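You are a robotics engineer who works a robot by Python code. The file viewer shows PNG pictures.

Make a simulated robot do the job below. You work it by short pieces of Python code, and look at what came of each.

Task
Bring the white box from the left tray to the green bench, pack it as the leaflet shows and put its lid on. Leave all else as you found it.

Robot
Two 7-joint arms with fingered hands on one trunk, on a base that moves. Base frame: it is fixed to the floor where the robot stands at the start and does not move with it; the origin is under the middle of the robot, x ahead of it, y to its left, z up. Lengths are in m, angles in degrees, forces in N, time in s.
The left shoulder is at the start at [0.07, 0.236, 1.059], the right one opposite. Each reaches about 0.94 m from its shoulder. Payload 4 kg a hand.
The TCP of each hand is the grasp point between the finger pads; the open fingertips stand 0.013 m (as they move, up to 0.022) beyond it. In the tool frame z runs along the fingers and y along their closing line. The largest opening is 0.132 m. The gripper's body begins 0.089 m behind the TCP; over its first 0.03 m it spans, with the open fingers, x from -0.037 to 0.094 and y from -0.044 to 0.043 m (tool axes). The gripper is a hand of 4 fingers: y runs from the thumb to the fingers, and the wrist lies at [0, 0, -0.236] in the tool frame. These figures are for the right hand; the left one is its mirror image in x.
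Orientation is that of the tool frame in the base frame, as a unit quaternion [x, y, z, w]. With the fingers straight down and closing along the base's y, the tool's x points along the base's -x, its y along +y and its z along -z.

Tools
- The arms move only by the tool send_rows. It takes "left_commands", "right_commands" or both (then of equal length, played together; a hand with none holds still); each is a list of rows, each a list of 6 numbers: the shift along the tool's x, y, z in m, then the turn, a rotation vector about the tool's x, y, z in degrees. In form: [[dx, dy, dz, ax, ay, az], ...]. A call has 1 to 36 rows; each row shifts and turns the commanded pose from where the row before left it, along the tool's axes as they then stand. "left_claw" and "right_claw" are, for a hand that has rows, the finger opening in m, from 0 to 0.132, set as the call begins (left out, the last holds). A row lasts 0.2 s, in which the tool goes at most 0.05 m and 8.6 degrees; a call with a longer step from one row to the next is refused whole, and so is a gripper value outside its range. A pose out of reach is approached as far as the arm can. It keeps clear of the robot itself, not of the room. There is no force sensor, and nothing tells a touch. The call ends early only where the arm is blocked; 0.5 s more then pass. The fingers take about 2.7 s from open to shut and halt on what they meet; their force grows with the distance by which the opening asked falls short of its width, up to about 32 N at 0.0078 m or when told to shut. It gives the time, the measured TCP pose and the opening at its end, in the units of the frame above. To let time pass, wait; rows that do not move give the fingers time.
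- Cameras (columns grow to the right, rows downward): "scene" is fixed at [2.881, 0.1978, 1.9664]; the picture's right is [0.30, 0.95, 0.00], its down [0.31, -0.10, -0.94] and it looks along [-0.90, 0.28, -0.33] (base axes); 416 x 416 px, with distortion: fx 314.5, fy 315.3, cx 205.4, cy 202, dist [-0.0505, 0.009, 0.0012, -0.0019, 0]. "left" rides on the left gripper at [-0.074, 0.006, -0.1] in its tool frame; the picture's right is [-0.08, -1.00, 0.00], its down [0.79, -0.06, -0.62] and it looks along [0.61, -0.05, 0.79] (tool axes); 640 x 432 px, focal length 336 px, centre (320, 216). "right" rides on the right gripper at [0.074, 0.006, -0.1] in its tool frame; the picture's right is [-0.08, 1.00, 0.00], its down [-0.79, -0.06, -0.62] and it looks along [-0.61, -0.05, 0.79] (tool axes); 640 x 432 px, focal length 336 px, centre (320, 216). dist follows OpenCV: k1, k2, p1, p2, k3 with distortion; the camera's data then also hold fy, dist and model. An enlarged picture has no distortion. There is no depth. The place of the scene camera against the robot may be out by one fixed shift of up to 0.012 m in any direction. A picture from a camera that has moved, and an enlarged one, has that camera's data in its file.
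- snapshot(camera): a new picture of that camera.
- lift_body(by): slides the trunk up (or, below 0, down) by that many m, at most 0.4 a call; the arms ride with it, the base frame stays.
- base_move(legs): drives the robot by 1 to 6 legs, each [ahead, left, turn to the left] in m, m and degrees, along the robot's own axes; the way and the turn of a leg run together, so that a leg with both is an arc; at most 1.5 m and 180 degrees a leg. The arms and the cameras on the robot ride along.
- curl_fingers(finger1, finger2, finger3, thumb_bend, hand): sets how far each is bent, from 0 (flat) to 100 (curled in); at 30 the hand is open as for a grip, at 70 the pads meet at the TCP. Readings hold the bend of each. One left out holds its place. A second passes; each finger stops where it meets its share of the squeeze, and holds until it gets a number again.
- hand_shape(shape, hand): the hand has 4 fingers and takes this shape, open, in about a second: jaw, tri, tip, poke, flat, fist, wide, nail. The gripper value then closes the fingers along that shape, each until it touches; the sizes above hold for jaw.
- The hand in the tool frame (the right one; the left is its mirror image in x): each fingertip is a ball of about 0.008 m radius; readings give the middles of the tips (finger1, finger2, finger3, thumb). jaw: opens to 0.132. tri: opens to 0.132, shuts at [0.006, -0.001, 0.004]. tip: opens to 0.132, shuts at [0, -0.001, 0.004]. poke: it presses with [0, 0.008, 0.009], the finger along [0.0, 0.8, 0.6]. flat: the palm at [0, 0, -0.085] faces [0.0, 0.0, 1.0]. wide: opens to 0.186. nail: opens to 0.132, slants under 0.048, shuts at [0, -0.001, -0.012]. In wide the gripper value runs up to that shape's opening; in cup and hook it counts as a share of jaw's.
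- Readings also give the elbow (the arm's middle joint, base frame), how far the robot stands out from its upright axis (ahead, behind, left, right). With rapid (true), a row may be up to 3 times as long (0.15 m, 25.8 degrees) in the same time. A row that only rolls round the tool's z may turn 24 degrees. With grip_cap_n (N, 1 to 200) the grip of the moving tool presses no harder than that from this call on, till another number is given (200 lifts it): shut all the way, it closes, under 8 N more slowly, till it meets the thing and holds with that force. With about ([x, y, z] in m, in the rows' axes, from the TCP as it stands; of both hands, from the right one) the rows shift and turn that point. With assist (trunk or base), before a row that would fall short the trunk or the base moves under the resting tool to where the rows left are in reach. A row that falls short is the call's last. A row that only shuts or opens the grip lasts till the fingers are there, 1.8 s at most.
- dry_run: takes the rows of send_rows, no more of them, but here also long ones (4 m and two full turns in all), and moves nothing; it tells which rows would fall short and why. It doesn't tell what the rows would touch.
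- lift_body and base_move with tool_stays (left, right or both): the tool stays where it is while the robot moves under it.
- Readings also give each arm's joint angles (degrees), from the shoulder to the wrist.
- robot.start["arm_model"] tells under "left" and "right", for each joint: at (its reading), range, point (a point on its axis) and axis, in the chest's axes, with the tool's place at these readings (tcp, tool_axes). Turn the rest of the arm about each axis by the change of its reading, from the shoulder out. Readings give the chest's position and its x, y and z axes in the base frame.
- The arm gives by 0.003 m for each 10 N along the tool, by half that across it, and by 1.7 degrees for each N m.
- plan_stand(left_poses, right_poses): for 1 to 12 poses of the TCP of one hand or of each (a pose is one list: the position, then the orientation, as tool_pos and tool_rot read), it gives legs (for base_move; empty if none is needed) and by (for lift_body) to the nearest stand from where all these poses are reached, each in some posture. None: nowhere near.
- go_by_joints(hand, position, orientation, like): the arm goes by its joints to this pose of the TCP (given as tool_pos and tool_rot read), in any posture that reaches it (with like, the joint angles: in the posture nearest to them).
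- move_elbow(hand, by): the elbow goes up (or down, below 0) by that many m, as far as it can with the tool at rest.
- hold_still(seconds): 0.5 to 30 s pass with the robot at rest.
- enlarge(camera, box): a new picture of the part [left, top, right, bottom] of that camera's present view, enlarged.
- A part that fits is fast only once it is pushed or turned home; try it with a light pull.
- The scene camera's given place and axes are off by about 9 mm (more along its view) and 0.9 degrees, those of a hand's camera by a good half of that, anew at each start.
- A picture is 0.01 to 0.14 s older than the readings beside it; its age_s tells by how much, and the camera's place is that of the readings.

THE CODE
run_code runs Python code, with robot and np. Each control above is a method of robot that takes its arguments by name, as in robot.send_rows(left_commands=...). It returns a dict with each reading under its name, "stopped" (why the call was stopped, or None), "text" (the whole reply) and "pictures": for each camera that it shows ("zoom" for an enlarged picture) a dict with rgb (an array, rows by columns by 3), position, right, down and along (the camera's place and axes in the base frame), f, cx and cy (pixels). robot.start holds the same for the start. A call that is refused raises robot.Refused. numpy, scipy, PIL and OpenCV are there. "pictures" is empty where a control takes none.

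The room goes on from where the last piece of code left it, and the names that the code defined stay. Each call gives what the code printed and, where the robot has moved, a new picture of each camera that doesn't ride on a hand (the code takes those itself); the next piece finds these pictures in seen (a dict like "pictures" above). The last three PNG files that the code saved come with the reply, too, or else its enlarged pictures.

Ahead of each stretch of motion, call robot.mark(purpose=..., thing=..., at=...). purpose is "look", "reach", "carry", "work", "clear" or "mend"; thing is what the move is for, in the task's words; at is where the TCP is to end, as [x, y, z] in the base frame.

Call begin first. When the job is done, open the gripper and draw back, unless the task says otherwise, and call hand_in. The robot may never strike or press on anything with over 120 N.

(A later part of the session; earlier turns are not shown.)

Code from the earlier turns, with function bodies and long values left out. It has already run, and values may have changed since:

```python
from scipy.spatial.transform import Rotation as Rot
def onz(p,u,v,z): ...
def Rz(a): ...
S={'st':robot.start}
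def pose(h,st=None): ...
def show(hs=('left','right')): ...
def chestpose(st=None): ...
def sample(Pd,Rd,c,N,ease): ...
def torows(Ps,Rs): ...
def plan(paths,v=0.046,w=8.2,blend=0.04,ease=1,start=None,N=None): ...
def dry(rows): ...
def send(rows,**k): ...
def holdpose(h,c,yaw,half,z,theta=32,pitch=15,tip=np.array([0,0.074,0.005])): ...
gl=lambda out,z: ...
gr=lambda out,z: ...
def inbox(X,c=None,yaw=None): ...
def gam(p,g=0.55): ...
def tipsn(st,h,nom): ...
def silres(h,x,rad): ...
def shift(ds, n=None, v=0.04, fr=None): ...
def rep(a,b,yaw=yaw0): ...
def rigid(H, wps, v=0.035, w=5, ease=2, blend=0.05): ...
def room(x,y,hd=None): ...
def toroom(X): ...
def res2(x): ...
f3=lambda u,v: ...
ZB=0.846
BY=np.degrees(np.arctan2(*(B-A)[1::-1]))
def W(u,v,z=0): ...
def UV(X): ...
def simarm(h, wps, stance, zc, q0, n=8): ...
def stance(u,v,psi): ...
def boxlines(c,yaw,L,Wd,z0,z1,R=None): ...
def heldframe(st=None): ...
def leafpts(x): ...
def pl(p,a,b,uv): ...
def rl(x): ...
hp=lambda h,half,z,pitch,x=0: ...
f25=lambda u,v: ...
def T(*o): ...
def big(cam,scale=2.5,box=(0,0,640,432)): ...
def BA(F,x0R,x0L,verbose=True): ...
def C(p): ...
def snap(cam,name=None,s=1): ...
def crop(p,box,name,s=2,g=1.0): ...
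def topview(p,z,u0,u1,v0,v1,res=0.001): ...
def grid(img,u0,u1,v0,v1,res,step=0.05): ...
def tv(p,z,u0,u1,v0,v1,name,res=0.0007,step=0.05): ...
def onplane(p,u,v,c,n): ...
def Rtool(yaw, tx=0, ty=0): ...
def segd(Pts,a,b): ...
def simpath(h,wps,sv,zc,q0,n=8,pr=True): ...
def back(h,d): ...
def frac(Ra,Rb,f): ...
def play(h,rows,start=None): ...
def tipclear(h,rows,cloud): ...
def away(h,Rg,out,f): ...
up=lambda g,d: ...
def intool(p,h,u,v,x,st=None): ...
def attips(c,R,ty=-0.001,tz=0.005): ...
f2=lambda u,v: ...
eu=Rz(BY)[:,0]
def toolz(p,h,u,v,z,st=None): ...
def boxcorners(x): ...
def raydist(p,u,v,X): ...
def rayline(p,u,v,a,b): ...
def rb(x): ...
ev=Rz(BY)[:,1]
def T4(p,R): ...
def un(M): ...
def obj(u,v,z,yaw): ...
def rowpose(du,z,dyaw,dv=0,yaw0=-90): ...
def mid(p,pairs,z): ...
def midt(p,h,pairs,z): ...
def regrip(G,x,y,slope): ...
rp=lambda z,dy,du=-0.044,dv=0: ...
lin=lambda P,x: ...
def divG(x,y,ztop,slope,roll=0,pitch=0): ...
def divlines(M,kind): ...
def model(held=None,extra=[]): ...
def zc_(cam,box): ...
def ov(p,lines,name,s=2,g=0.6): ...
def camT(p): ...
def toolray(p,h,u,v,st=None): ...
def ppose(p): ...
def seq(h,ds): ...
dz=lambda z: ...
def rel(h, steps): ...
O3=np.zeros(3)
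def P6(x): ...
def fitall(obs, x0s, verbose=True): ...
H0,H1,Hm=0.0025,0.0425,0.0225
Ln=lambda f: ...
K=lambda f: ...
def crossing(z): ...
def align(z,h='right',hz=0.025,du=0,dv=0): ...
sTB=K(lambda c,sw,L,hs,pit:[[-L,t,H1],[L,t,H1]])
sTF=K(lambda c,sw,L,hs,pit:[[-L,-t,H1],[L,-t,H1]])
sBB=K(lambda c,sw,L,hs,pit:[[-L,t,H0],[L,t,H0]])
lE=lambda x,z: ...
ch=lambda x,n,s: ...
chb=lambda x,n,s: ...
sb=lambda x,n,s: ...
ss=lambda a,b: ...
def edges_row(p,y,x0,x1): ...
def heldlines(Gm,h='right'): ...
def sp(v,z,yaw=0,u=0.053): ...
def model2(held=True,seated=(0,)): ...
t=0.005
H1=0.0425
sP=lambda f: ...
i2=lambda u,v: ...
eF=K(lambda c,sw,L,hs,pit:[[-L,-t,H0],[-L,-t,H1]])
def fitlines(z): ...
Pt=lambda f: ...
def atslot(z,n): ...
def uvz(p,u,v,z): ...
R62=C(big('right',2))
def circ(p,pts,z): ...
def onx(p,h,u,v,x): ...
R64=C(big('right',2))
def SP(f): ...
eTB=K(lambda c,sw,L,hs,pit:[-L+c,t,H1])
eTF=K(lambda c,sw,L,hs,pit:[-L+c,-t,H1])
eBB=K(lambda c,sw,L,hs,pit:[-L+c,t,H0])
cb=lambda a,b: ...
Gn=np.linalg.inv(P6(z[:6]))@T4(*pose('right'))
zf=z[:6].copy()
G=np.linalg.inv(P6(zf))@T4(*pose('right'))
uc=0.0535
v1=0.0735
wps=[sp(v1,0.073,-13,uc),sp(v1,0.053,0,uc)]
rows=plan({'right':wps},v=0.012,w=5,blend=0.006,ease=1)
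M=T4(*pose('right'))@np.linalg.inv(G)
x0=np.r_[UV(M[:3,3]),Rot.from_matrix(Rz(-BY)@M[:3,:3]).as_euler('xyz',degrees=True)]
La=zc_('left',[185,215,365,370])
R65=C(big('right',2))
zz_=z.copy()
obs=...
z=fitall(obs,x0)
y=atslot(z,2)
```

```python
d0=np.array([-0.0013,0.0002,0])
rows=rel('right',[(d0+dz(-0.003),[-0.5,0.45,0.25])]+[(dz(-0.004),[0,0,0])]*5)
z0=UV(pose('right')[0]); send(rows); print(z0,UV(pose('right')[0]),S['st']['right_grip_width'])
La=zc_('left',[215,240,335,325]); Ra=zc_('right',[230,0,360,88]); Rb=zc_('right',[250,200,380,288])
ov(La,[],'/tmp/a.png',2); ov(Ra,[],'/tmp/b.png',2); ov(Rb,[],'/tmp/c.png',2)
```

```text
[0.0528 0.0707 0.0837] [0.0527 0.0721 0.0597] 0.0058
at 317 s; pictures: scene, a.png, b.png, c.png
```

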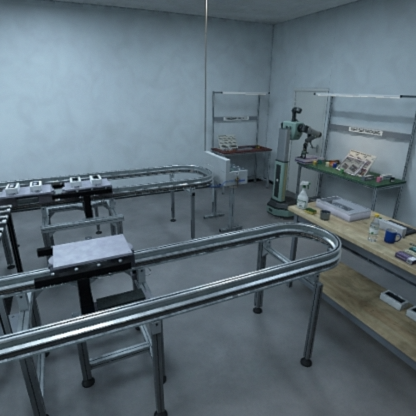

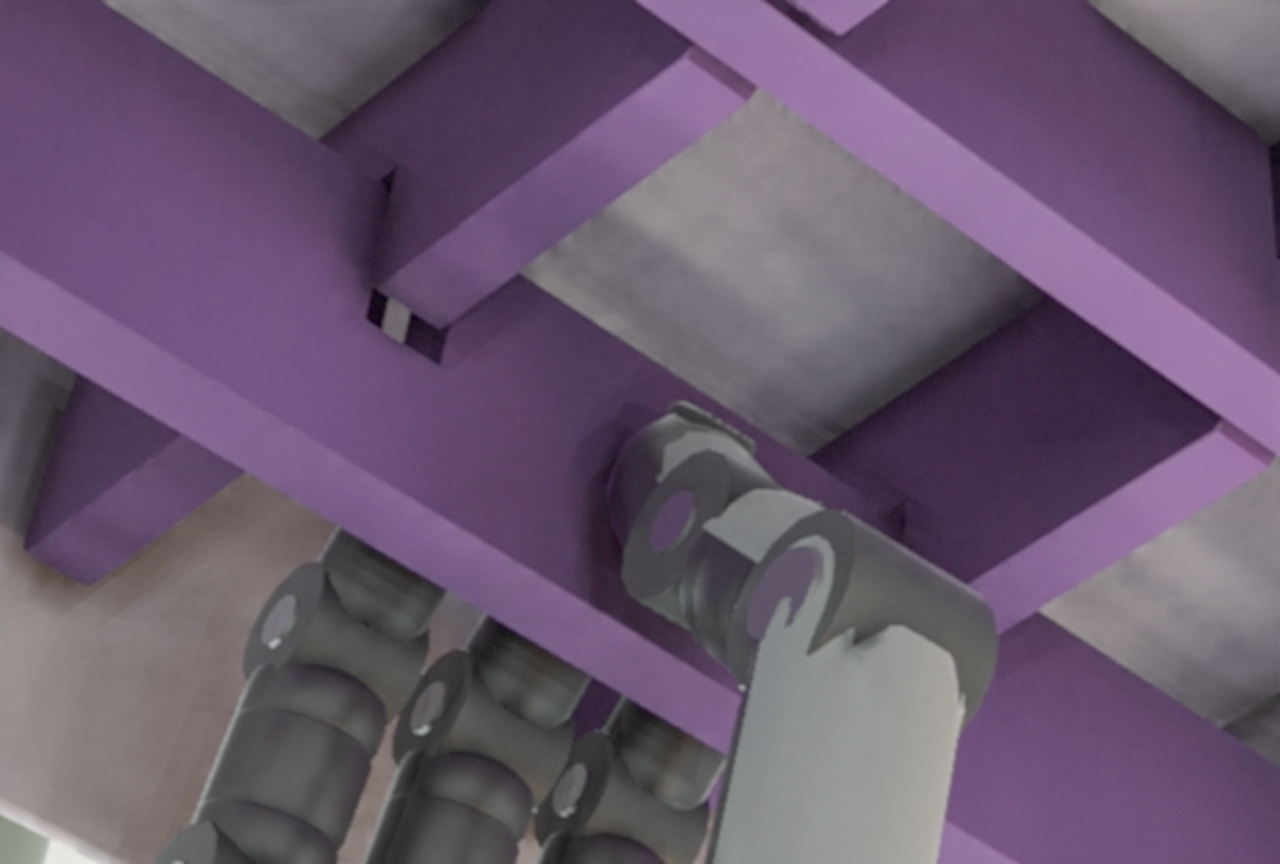

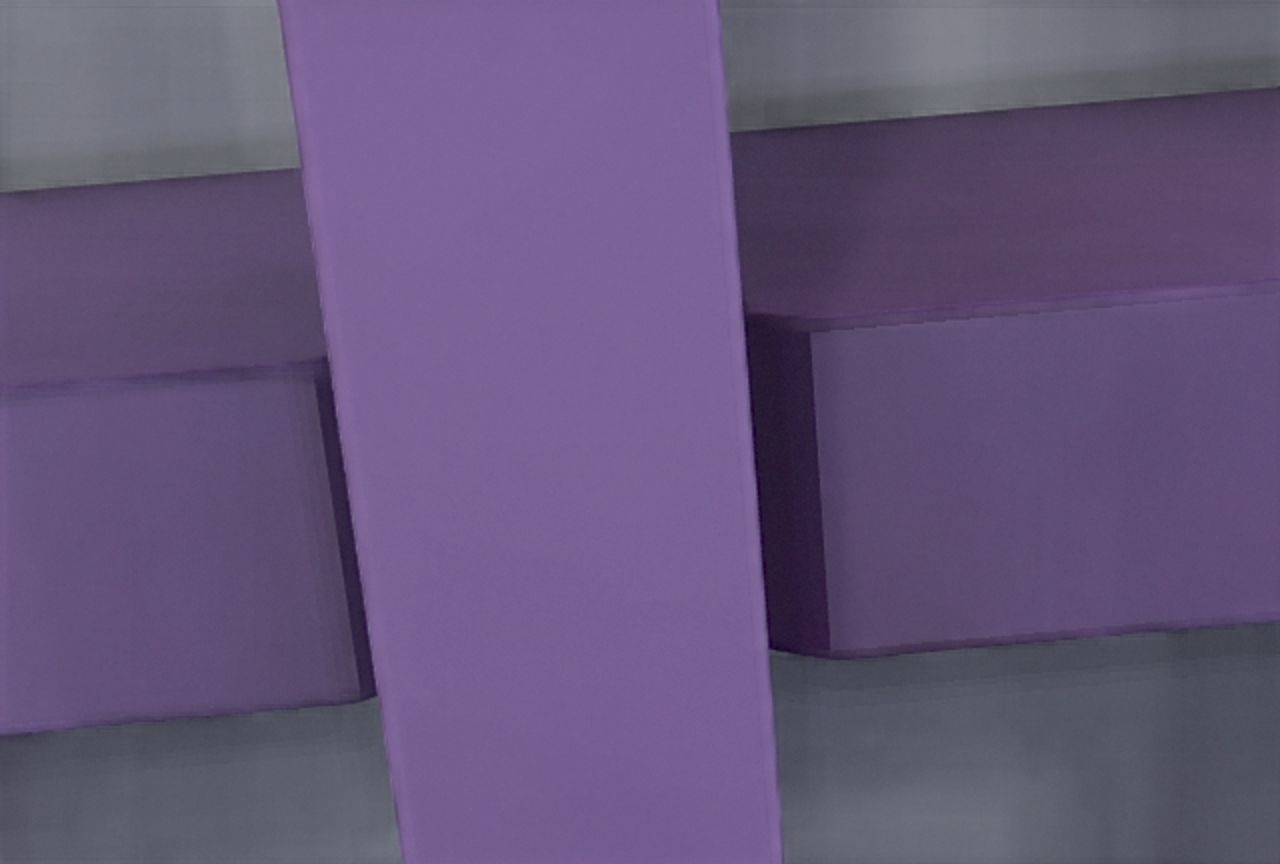

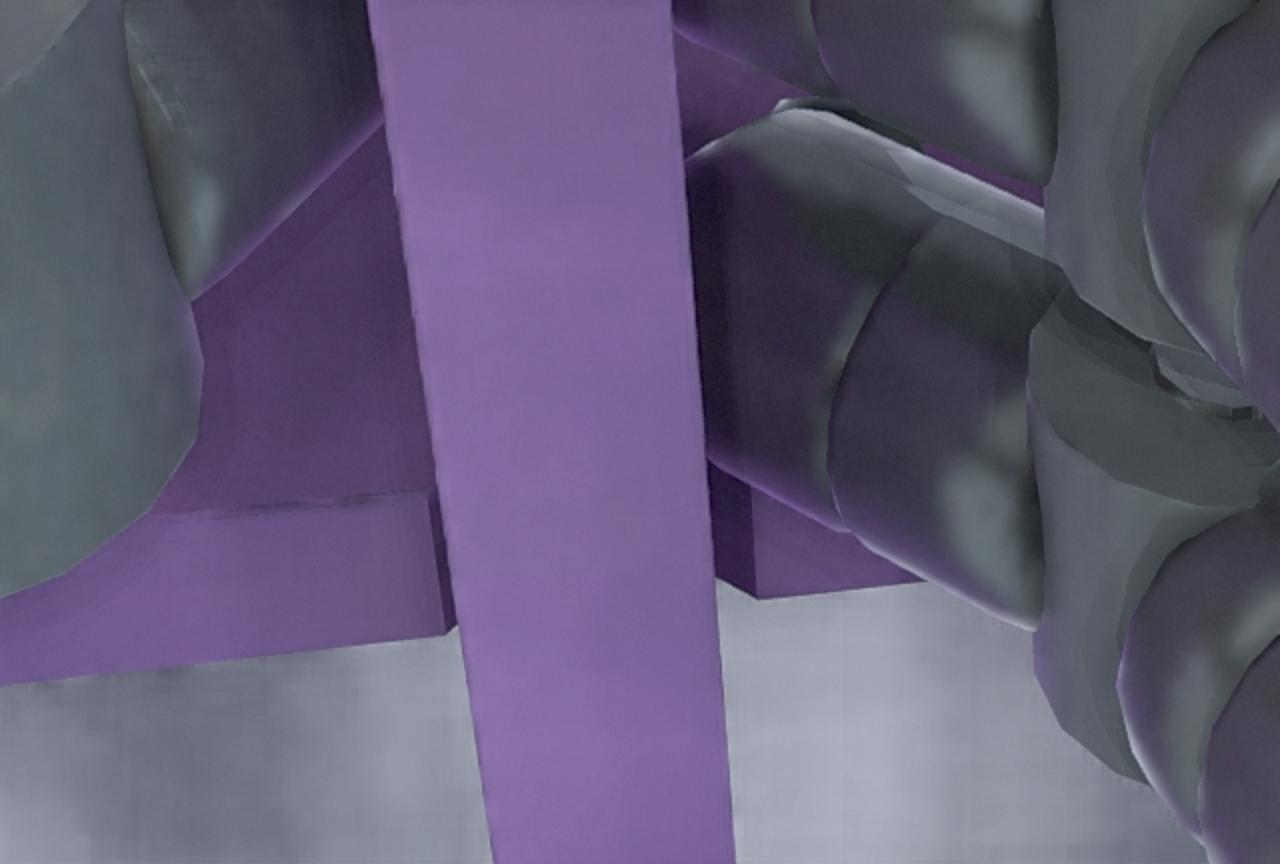

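```python
zt_s=0.046+0.024
print('inner short',uvz(Ra,335,420,zt_s),uvz(Ra,755,420,zt_s),uvz(Ra,401,860,zt_s),uvz(Ra,783,860,zt_s))
print('inner chamfer',uvz(Ra,316,378,0.046),uvz(Ra,358,698,0.046),uvz(Ra,810,332,0.046),uvz(Ra,831,650,0.046))
print('outer short',uvz(Rb,441,500,zt_s),uvz(Rb,711,500,zt_s),uvz(Rb,492,860,zt_s),uvz(Rb,736,860,zt_s))
print('outer chamfer',uvz(Rb,428,492,0.046),uvz(Rb,446,634,0.046),uvz(Rb,750,488,0.046),uvz(Rb,758,599,0.046))
```

```text
inner short [0.1068 0.0802] [0.1061 0.0696] [0.0959 0.08  ] [0.0951 0.0696]
inner chamfer [0.1038 0.082 ] [0.0942 0.0821] [0.1042 0.0663] [0.0946 0.0662]
outer short [0.0354 0.0792] [0.0339 0.0688] [0.0144 0.079 ] [0.0127 0.0686]
outer chamfer [0.0136 0.0808] [0.0038 0.0809] [0.0116 0.0652] [0.0039 0.0651]
at 317 s; pictures: none, as the robot has not moved
```

```python
robot.mark(purpose='work',thing='short divider',at=[float(x) for x in pose('right')[0]+dz(-0.025)])
z0=UV(pose('right')[0])
send(rel('right',[(dz(-0.002)-ev*0.0006-eu*0.0002,O3),(dz(-0.003),O3),(dz(-0.003),O3)])); z1=UV(pose('right')[0]); print(z0,z1)
if z0[2]-z1[2]>0.0060:
    send(rel('right',[(dz(-0.004),O3)]*4)); print(UV(pose('right')[0]))
Lb=zc_('left',[185,215,365,370]); ov(Lb,[],'/tmp/a.png',2); R66=C(big('right',2)); ov(R66,[],'/tmp/b.png',1)
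show(('right',))
```

```text
[0.0527 0.0721 0.0597] [0.052  0.0706 0.0532]
[0.053  0.0691 0.0358]
right [-1.59, 3.3439, 0.8818] [0.995, 0.085, 0.002, 0.052] w 0.0058 q [72.2, -0.9, -116.7, 83.6, -62.2, -9.1, -6.3] elb [-1.348, 3.4042, 1.3336]
base [-1.4899, 2.9857, 98.5] chest [-1.4911, 2.9878, 1.4504] out [0.682, 0.288, 0.441, 0.301] t 318.7
at 319 s; pictures: scene, a.png, b.png
```

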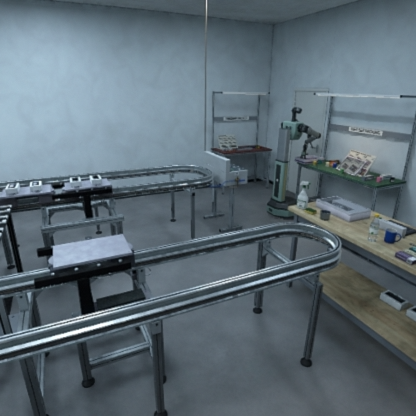

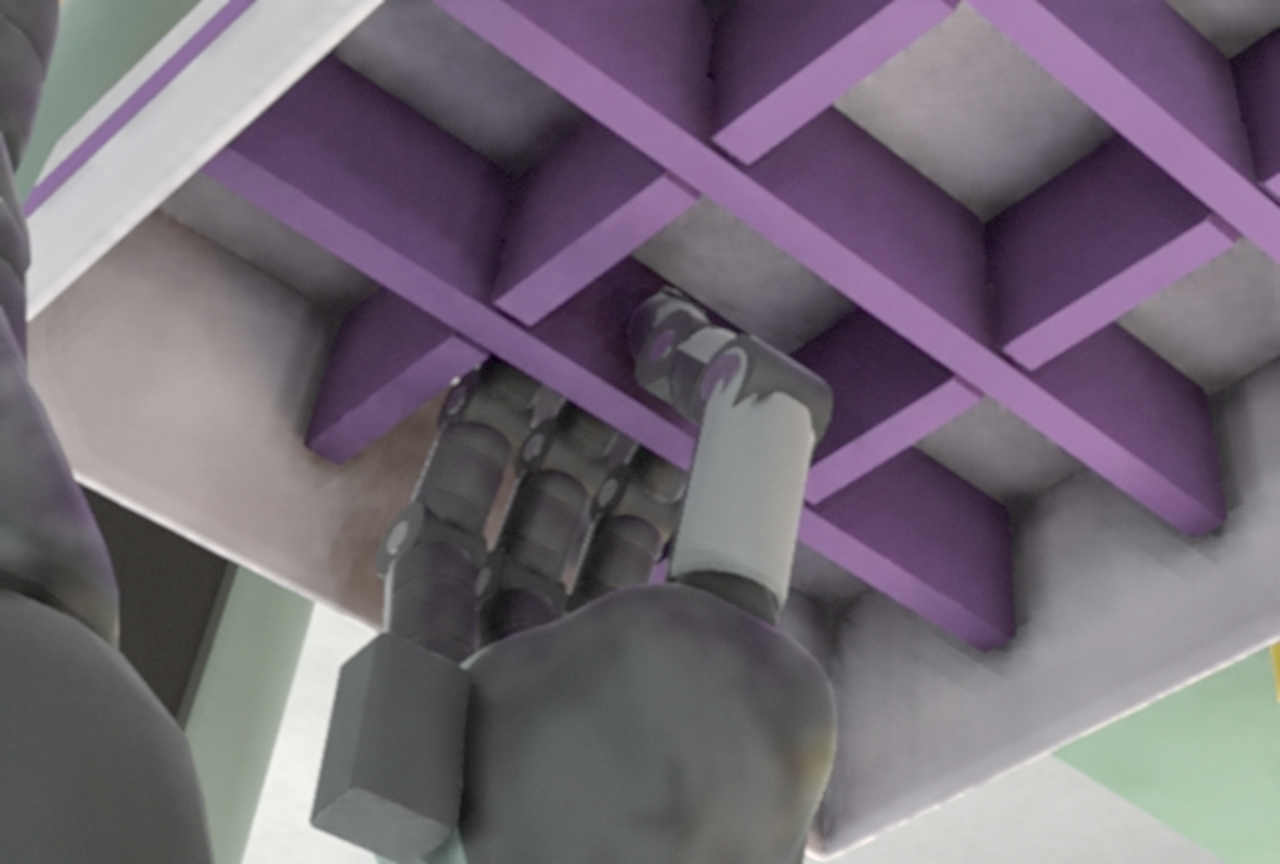

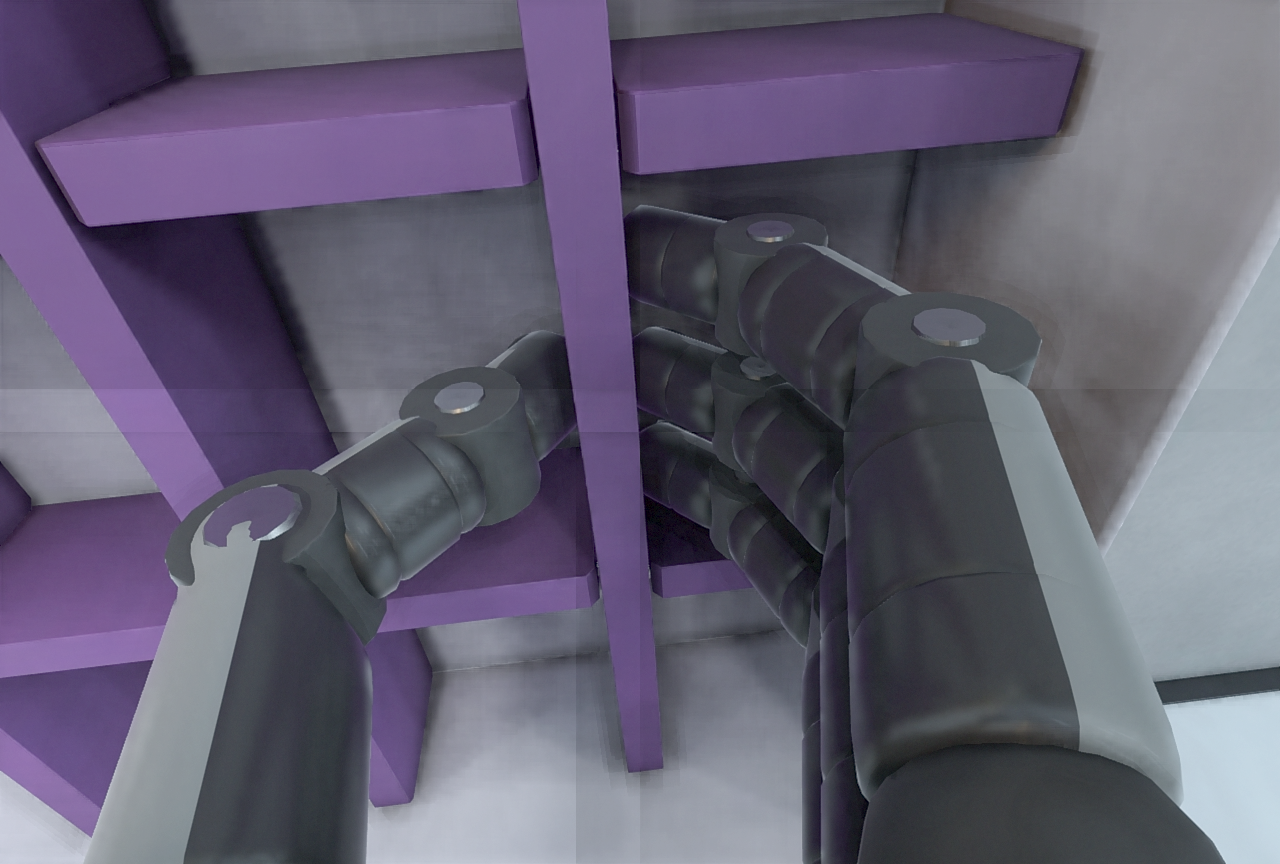

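```python
def longrows(h,wps,start=None):
    p,R=start or pose(h); rows=[]
    for q,Q in wps:
        rows.append([float(x) for x in np.r_[R.T@(q-p),np.degrees(Rot.from_matrix(R.T@Q).as_rotvec())]]); p,R=q,Q
    return {h+'_commands':rows}
p0,R0=pose('right')
gG=attips(W(0.8695,0.098,0.054),Rtool(0))
pG=attips(W(-0.0215,0.043,0.060),Rtool(110))
wps=[(p0+dz(0.085),R0),(W(0.80,0.08,0.14),Rtool(0)),gG,up(gG,0.12),(W(0.4,0.07,0.18),Rtool(55)),up(pG,0.11),pG]
dry(longrows('right',wps))
q=simpath('right',wps,chestpose(),1.449,S['st']['right_joint angles'])
```

```text
7 rows: every row is in reach
right fingertips at the last pose, as now bent (base frame): [[-1.662, 3.335, 0.906], [-1.653, 3.314, 0.906], [-1.643, 3.293, 0.906], [-1.671, 3.304, 0.908]]
   right [  80.    2. -110.   95.  -70.   -6.    2.] err 0.0 elb [0.32 0.12 0.53] j5 [0.05 0.11 0.43] j6 [0.05 0.09 0.36] leaf clr 0.497
   right [  92.   81. -127.   66.  -58.   14. -100.] err 0.1 elb [ 0.67 -0.14  0.59] j5 [0.78 0.08 0.45] j6 [0.8  0.08 0.38] leaf clr 0.168
   right [  62.   57. -134.   22.  -32.   47.  -90.] err 0.1 elb [ 0.62 -0.05  0.49] j5 [0.81 0.1  0.35] j6 [0.87 0.1  0.3 ] leaf clr 0.103
   right [  94.   70. -138.   42.  -58.   32. -108.] err 0.0 elb [ 0.65 -0.08  0.59] j5 [0.83 0.11 0.48] j6 [0.87 0.1  0.42] leaf clr 0.109
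   right [ 102.   61. -130.  128.  -63.  -13.  -83.] err 0.1 elb [ 0.63 -0.03  0.62] j5 [0.41 0.09 0.49] j6 [0.4  0.07 0.42] leaf clr 0.174
   right [  92.  -13. -114.   98.  -66.   -1.  -89.] err 0.0 elb [0.23 0.11 0.61] j5 [-0.02  0.04  0.49] j6 [-0.02  0.04  0.41] leaf clr 0.369
   right [  81.  -17. -125.   85.  -57.   -6.  -97.] err 0.0 elb [0.21 0.09 0.53] j5 [-0.02  0.05  0.38] j6 [-0.02  0.04  0.3 ] leaf clr 0.588
at 319 s; pictures: scene
```

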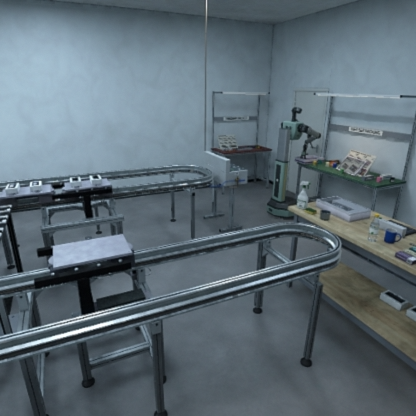

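```python
print('lid edge',[UV(onz(R62,u,v,ZB+0.003)).round(3) for u,v in((100,5),(240,480))],[UV(onz(R62,u,v,ZB+0.017)).round(3) for u,v in((20,5),(195,485))])
def release(h,w,lift=0.001,n=3,**k):
    send(rel(h,[(dz(lift),O3)]+[(O3,O3)]*(n-1)),**{h+'_claw':w},**k); print('open',S['st'][h+'_grip_width'])
robot.mark(purpose='clear',thing='short divider',at=[float(x) for x in p0+dz(0.085)])
release('right',0.024); assert S['st']['right_grip_width']>0.015
p0,R0=pose('right')
robot.mark(purpose='reach',thing='green jar',at=[float(x) for x in gG[0]])
wps=[(p0+dz(0.085),R0),(W(0.30,0.075,0.135),Rtool(0)),(W(0.83,0.09,0.125),Rtool(0)),up(gG,0.03)]
send(plan({'right':wps},v=0.046,w=8,blend=[0.035,0.05,0.03],ease=2),right_claw=0.072); show(('right',)); print(UV(pose('right')[0]))
R67=C(big('right',2)); R67['cam']='right'; L67=C(big('left',2)); L67['cam']='left'; ov(R67,[],'/tmp/a.png',1,0.8); ov(L67,[],'/tmp/b.png',1,0.8)
```

```text
lid edge [array([0.904, 0.156, 0.003]), array([0.744, 0.19 , 0.003])] [array([0.906, 0.165, 0.017]), array([0.755, 0.196, 0.017])]
open 0.016
right [-0.7865, 3.4852, 0.9311] [0.998, 0.068, -0.001, 0.001] w 0.0716 q [69.3, 61.5, -128.4, 28.8, -44.4, 39.8, -100.9] elb [-0.999, 3.2947, 1.3611]
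base [-1.4899, 2.9857, 98.5] chest [-1.4866, 2.9868, 1.4492] out [0.682, 0.288, 0.438, 0.869] t 325.3
[0.8683 0.0986 0.0851]
at 325 s; pictures: scene, a.png, b.png
```

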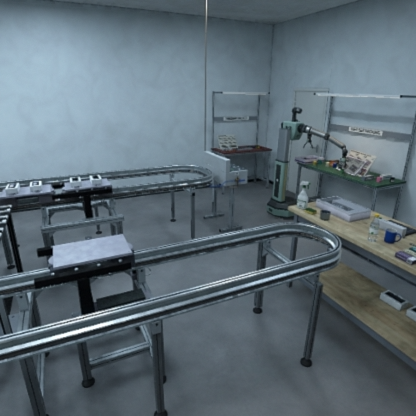

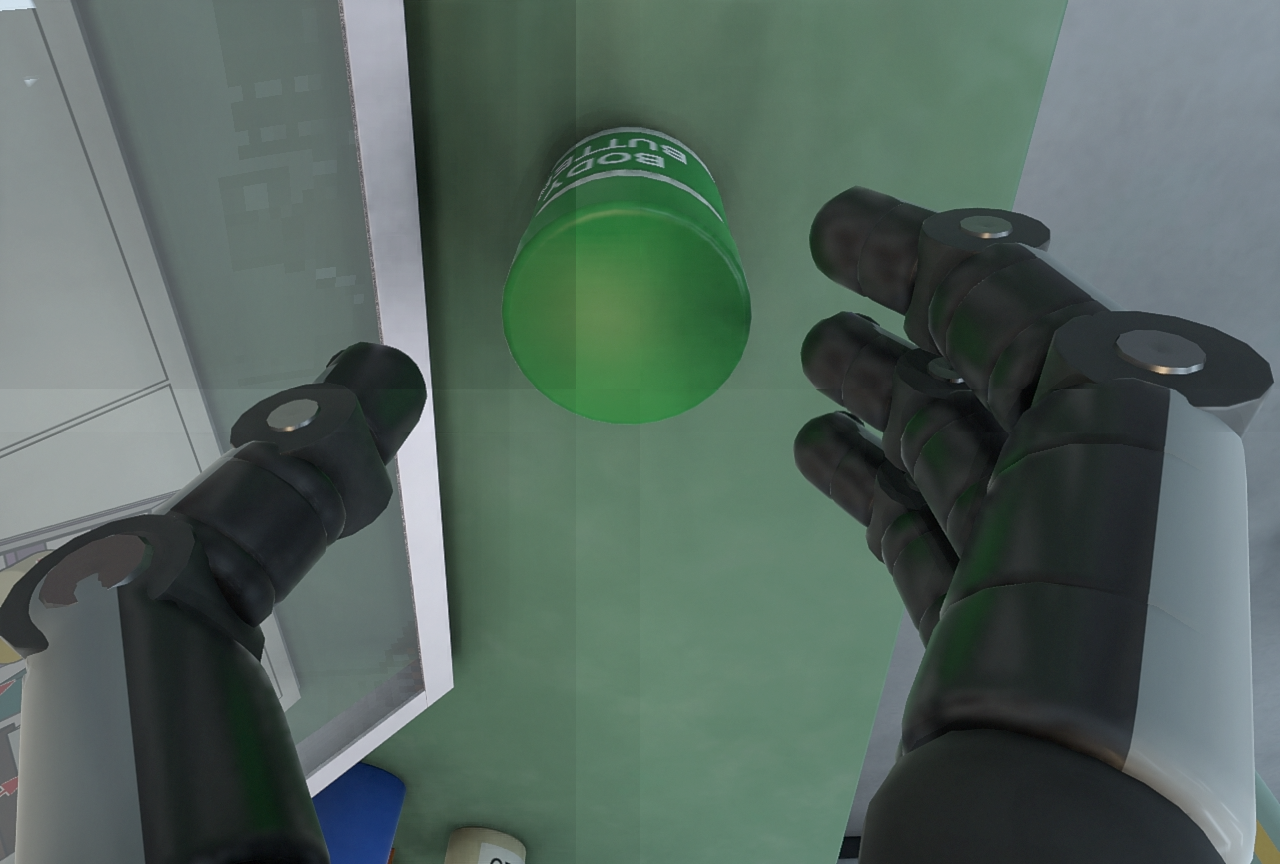

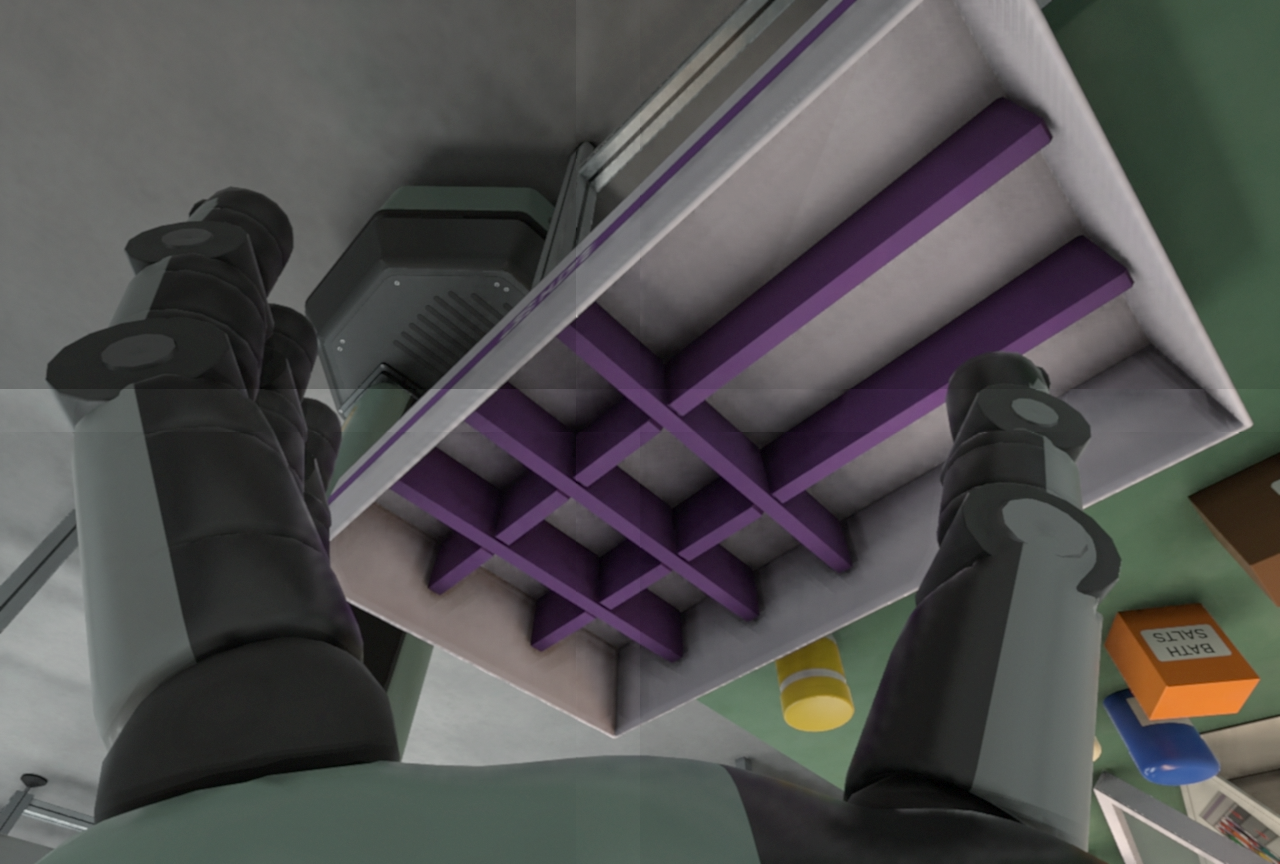

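```python
top=[(503,310),(520,372),(570,412),(630,424),(695,405),(738,362),(751,310)]
c,r,e=circ(R67,top,0.0635); print(c,r,e)
print(circ(R67,[(565,152),(600,132),(635,127),(675,138),(703,163)],0.005))
print('thumb',onx(R67,'right',292,415,0.011),onx(R67,'right',92,570,0.013),onx(R67,'right',231,440,0.010))
print('f1',onx(R67,'right',986,226,0.033),onx(R67,'right',1161,351,0.035),onx(R67,'right',1273,380,0.034),onx(R67,'right',1050,236,0.032))
print(S['st']['right_fingertips'])
gG=attips(W(c[0],c[1],0.0535),Rtool(0))
send(plan({'right':[gG]},v=0.016,ease=1)); print(UV(pose('right')[0]),UV(gG[0]))
send({'right_commands':[[0]*6]},right_claw=0.03,grip_cap_n=12)
print(S['st']['right_grip_width'],S['st']['right_fingertips'],UV(pose('right')[0]))
R68=C(big('right',2)); R68['cam']='right'; ov(R68,[],'/tmp/a.png',1,0.8)
```

```text
[0.8691 0.0973] 0.0261 [-0.0003  0.0003  0.0001 -0.     -0.0003 -0.      0.0002]
(array([0.8688, 0.0974]), np.float64(0.0259), array([ 0.0001, -0.0001, -0.    ,  0.0001, -0.0001]))
thumb [ 0.011  -0.0498 -0.0176] [ 0.013  -0.0594 -0.0505] [ 0.01   -0.0581 -0.022 ]
f1 [ 0.033   0.0534 -0.0154] [ 0.035   0.054  -0.0512] [ 0.034   0.0613 -0.0552] [ 0.032   0.0608 -0.0178]
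[[0.0232, 0.0436, 0.0049], [0.0003, 0.0441, 0.0053], [-0.0224, 0.0443, 0.0046], [0.0002, -0.0449, 0.0035]]
[0.8705 0.0977 0.0607] [0.8691 0.0963 0.0585]
0.0416 [[0.0228, 0.0253, 0.0039], [-0.0001, 0.0328, 0.0058], [-0.0229, 0.025, 0.0054], [-0.0002, -0.0296, 0.003]] [0.8713 0.0969 0.0609]
at 328 s; pictures: scene, a.png
```

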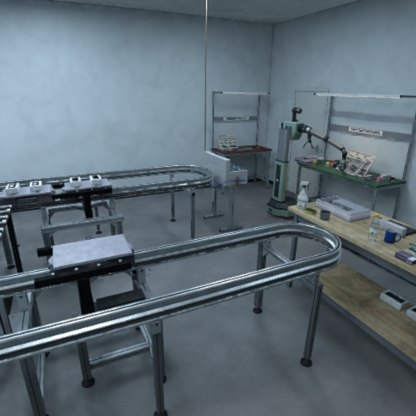

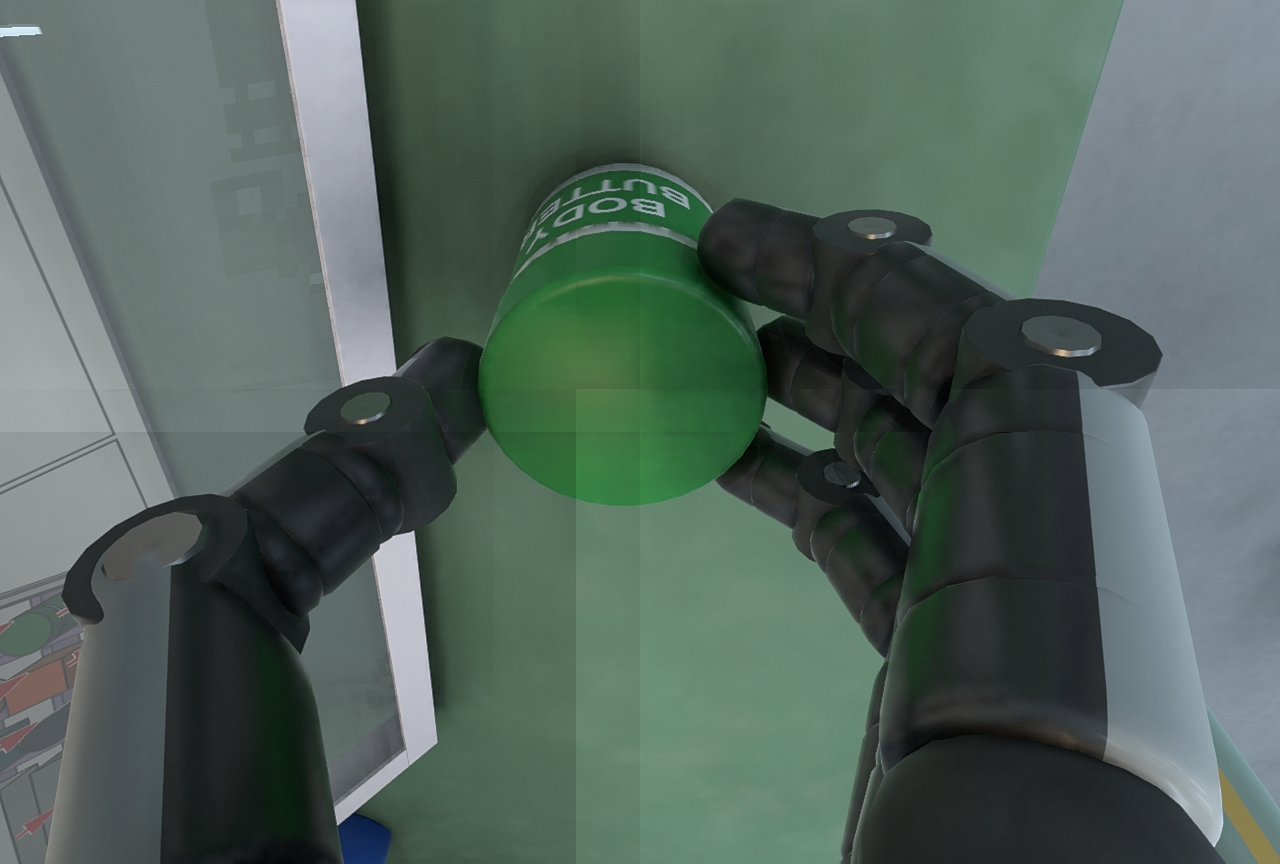

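```python
GI={}
def hold(h,u,v,yaw,zb=0.0025):
    GI[h]=np.linalg.inv(obj(u,v,zb,yaw))@T4(*pose(h)); print('item->tool',GI[h][:3,3].round(4))
def ip(h,u,v,z,yaw,tilt=0,tdir=90):
    # pose of the hand for the item's bottom centre at (u,v,z); the item's top leans by tilt toward bench direction tdir
    ax=Rz(BY+tdir+90)@np.array([1.,0,0]); R=Rot.from_rotvec(ax*np.radians(tilt)).as_matrix()@Rz(BY+yaw)
    return un(T4(W(u,v,z),R)@GI[h])
def itemM(h): return T4(*pose(h))@np.linalg.inv(GI[h])
def cyl(M,a,b,hh,n=24):
    th=np.linspace(0,2*np.pi,n+1); return [[(M@[a*np.cos(x),b*np.sin(x),z_,1])[:3] for x in th] for z_ in(0,hh)]
def cub(M,a,b,hh):
    P=lambda x,y,z_:(M@[x,y,z_,1])[:3]; c=[(-a,-b),(a,-b),(a,b),(-a,b),(-a,-b)]
    return [[P(x,y,z_) for x,y in c] for z_ in(0,hh)]+[[P(x,y,0),P(x,y,hh)] for x,y in c[:4]]
BX=dict(u=0.0528,v=0.2158,yaw=0.0,du=0.0018)   # box centre, yaw; offset of the grid
def bM(): return obj(BX['u'],BX['v'],0,BX['yaw'])
def bp(x,y): return UV((bM()@[x,y,0,1])[:3])[:2]
SL=(-0.1420,-0.0715,-0.001)
def gridlines():
    M=bM(); P=lambda x,y,z_:(M@[x,y,z_,1])[:3]; Ls=[]
    rect=lambda x0,x1,y0,y1,z_:[P(x0,y0,z_),P(x1,y0,z_),P(x1,y1,z_),P(x0,y1,z_),P(x0,y0,z_)]
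    Ls.append(rect(-0.129,0.129,-0.2106,0.2106,0.08))
    for s in(-0.0438,0.0438): Ls.append(rect(s+BX['du']-0.0052,s+BX['du']+0.0052,-0.2065,0.2065,0.046))
    for s in SL: Ls.append(rect(-0.1245+BX['du'],0.1245+BX['du'],s-0.0052,s+0.0052,0.046))
    return Ls
c2,r2,e=circ(R68,[(479,375),(500,450),(560,493),(625,505),(690,493),(745,450),(767,380)],0.0635); print(c2,r2)
hold('right',c2[0],c2[1],0)
p0,R0=pose('right')
tgt=lambda z_:ip('right',-0.0265,0.038,z_,115,6,25)
robot.mark(purpose='carry',thing='green jar',at=[float(x) for x in tgt(0.010)[0]])
wps=[(p0+dz(0.08),R0),ip('right',0.75,0.07,0.115,15),ip('right',0.03,0.04,0.12,110,5,25),tgt(0.092)]
rows=plan({'right':wps},v=0.046,w=8,blend=[0.04,0.05,0.03],ease=2); dry(rows)
send(rows); show(('right',)); print(S['st']['right_fingertips'],UV(itemM('right')[:3,3]))
R69=C(big('right',2)); R69['cam']='right'; La=zc_('left',[130,190,330,325]); La['cam']='left'
Ls=gridlines()+cyl(itemM('right'),0.025,0.025,0.062)
ov(R69,Ls,'/tmp/a.png',1,0.8); ov(La,Ls,'/tmp/b.png',2,0.7)
```

```text
[0.868  0.0967] 0.0264
item->tool [0.0033 0.0002 0.0584]
24 rows: every row is in reach
right fingertips at the last pose, as now bent (base frame): [[-1.654, 3.337, 0.988], [-1.635, 3.322, 0.985], [-1.629, 3.299, 0.987], [-1.688, 3.288, 0.994]]
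right [-1.6653, 3.3038, 0.9932] [0.477, 0.878, -0.042, -0.025] w 0.0422 q [82.9, -7.0, -109.7, 96.5, -66.4, -8.3, -102.0] elb [-1.3893, 3.4106, 1.3974]
base [-1.4899, 2.9857, 98.5] chest [-1.492, 2.9883, 1.4504] out [0.682, 0.288, 0.442, 0.298] t 333.6
[[0.0234, 0.0249, 0.0036], [-0.0001, 0.0328, 0.0058], [-0.0232, 0.0254, 0.0044], [-0.0002, -0.0296, 0.003]] [-0.0309  0.0347  0.0891]
at 334 s; pictures: scene, a.png, b.png
```

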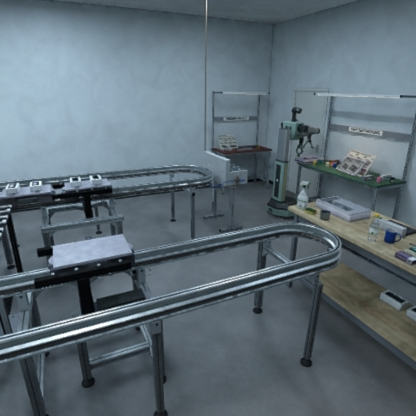

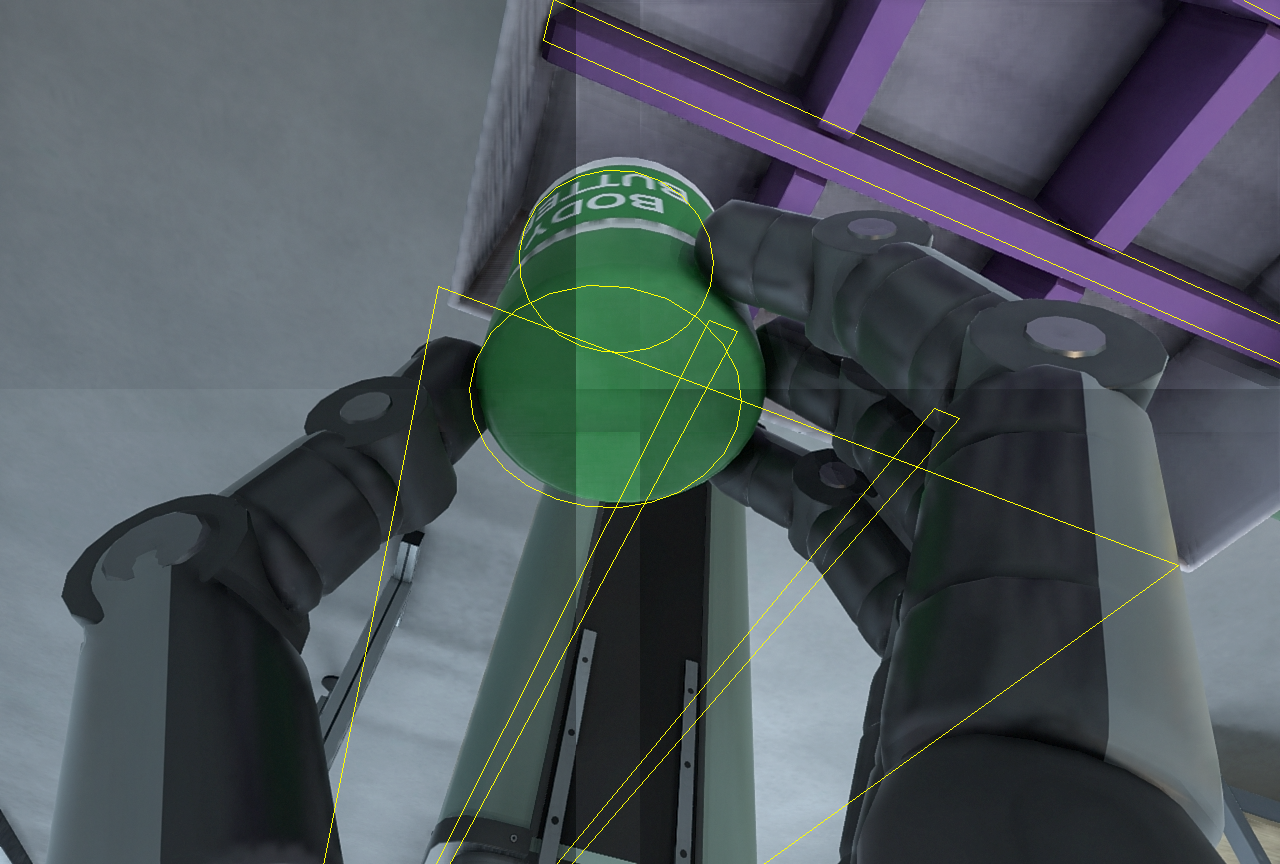

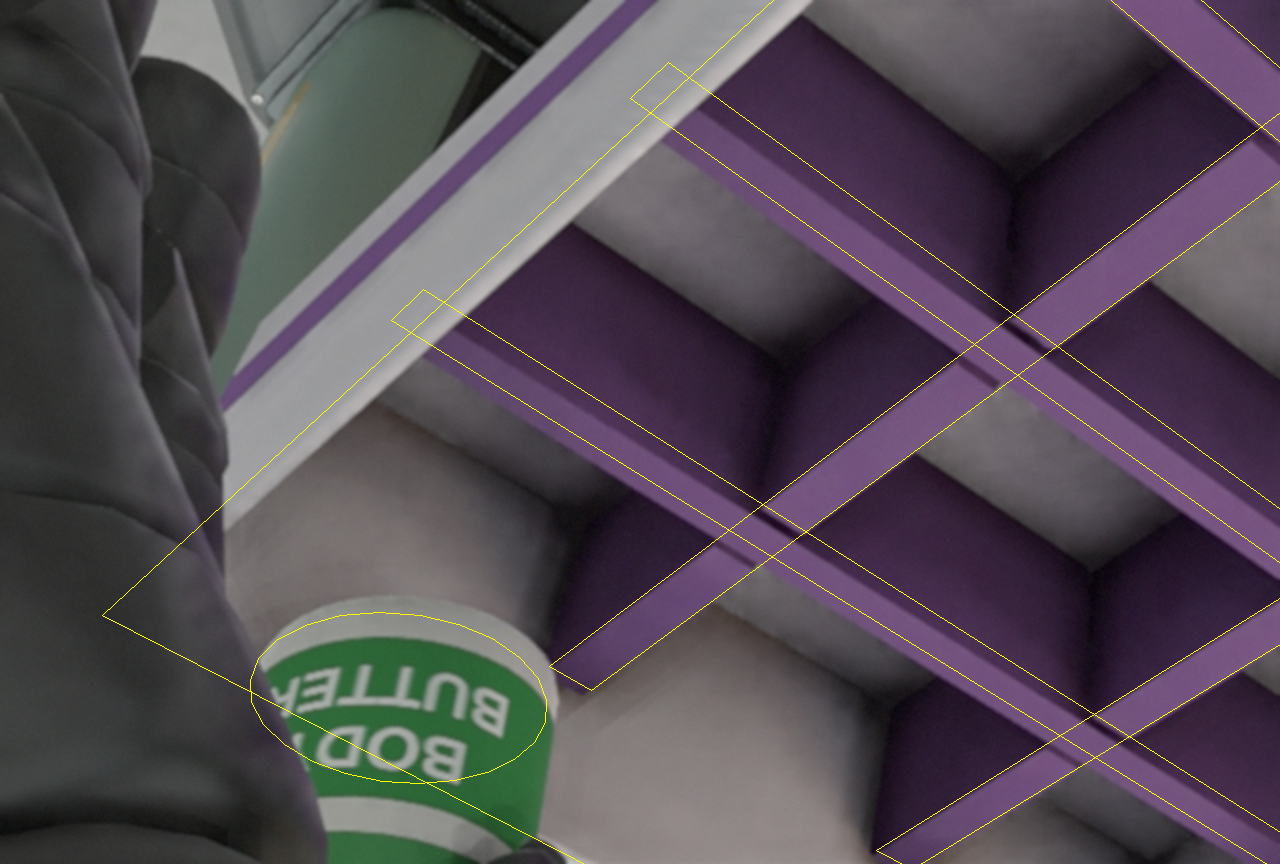

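```python
ov(La,[],'/tmp/a.png',2,0.7); ov(R69,[],'/tmp/b.png',1,0.8)
print(SL,bp(0,SL[0]),bp(0,SL[1]))
print('L short1',uvz(La,427,354,0.046),uvz(La,452,333,0.046),uvz(La,1235,862,0.046))
print('L chamfers',uvz(La,750,570,0.046),uvz(La,715,547,0.046),uvz(La,802,535,0.046),uvz(La,995,390,0.046),uvz(La,1052,352,0.046))
def uvz1(p,u,v,z): return UV(onz(p,u,v,ZB+z))[:2]
print('R',uvz1(R69,546,60,0.046),uvz1(R69,555,22,0.046),uvz1(R69,815,122,0.046),uvz1(R69,856,134,0.046),uvz1(R69,797,170,0.046),uvz1(R69,826,181,0.046),uvz1(R69,450,304,0.08),uvz1(R69,1187,571,0.08))
```

```text
(-0.142, -0.0715, -0.001) [0.0528 0.0738] [0.0528 0.1443]
L short1 [-0.0609  0.0662] [-0.0607  0.0738] [0.1513 0.064 ]
L chamfers [0.0154 0.0625] [0.0066 0.0628] [0.0161 0.0777] [0.0157 0.1334] [0.0164 0.1478]
R [-0.0679  0.0645] [-0.0681  0.074 ] [0.0071 0.0775] [0.019 0.079] [0.0088 0.0642] [0.018  0.0646] [-0.072   0.0011] [0.1862 0.0042]
at 334 s; pictures: a.png, b.png
```

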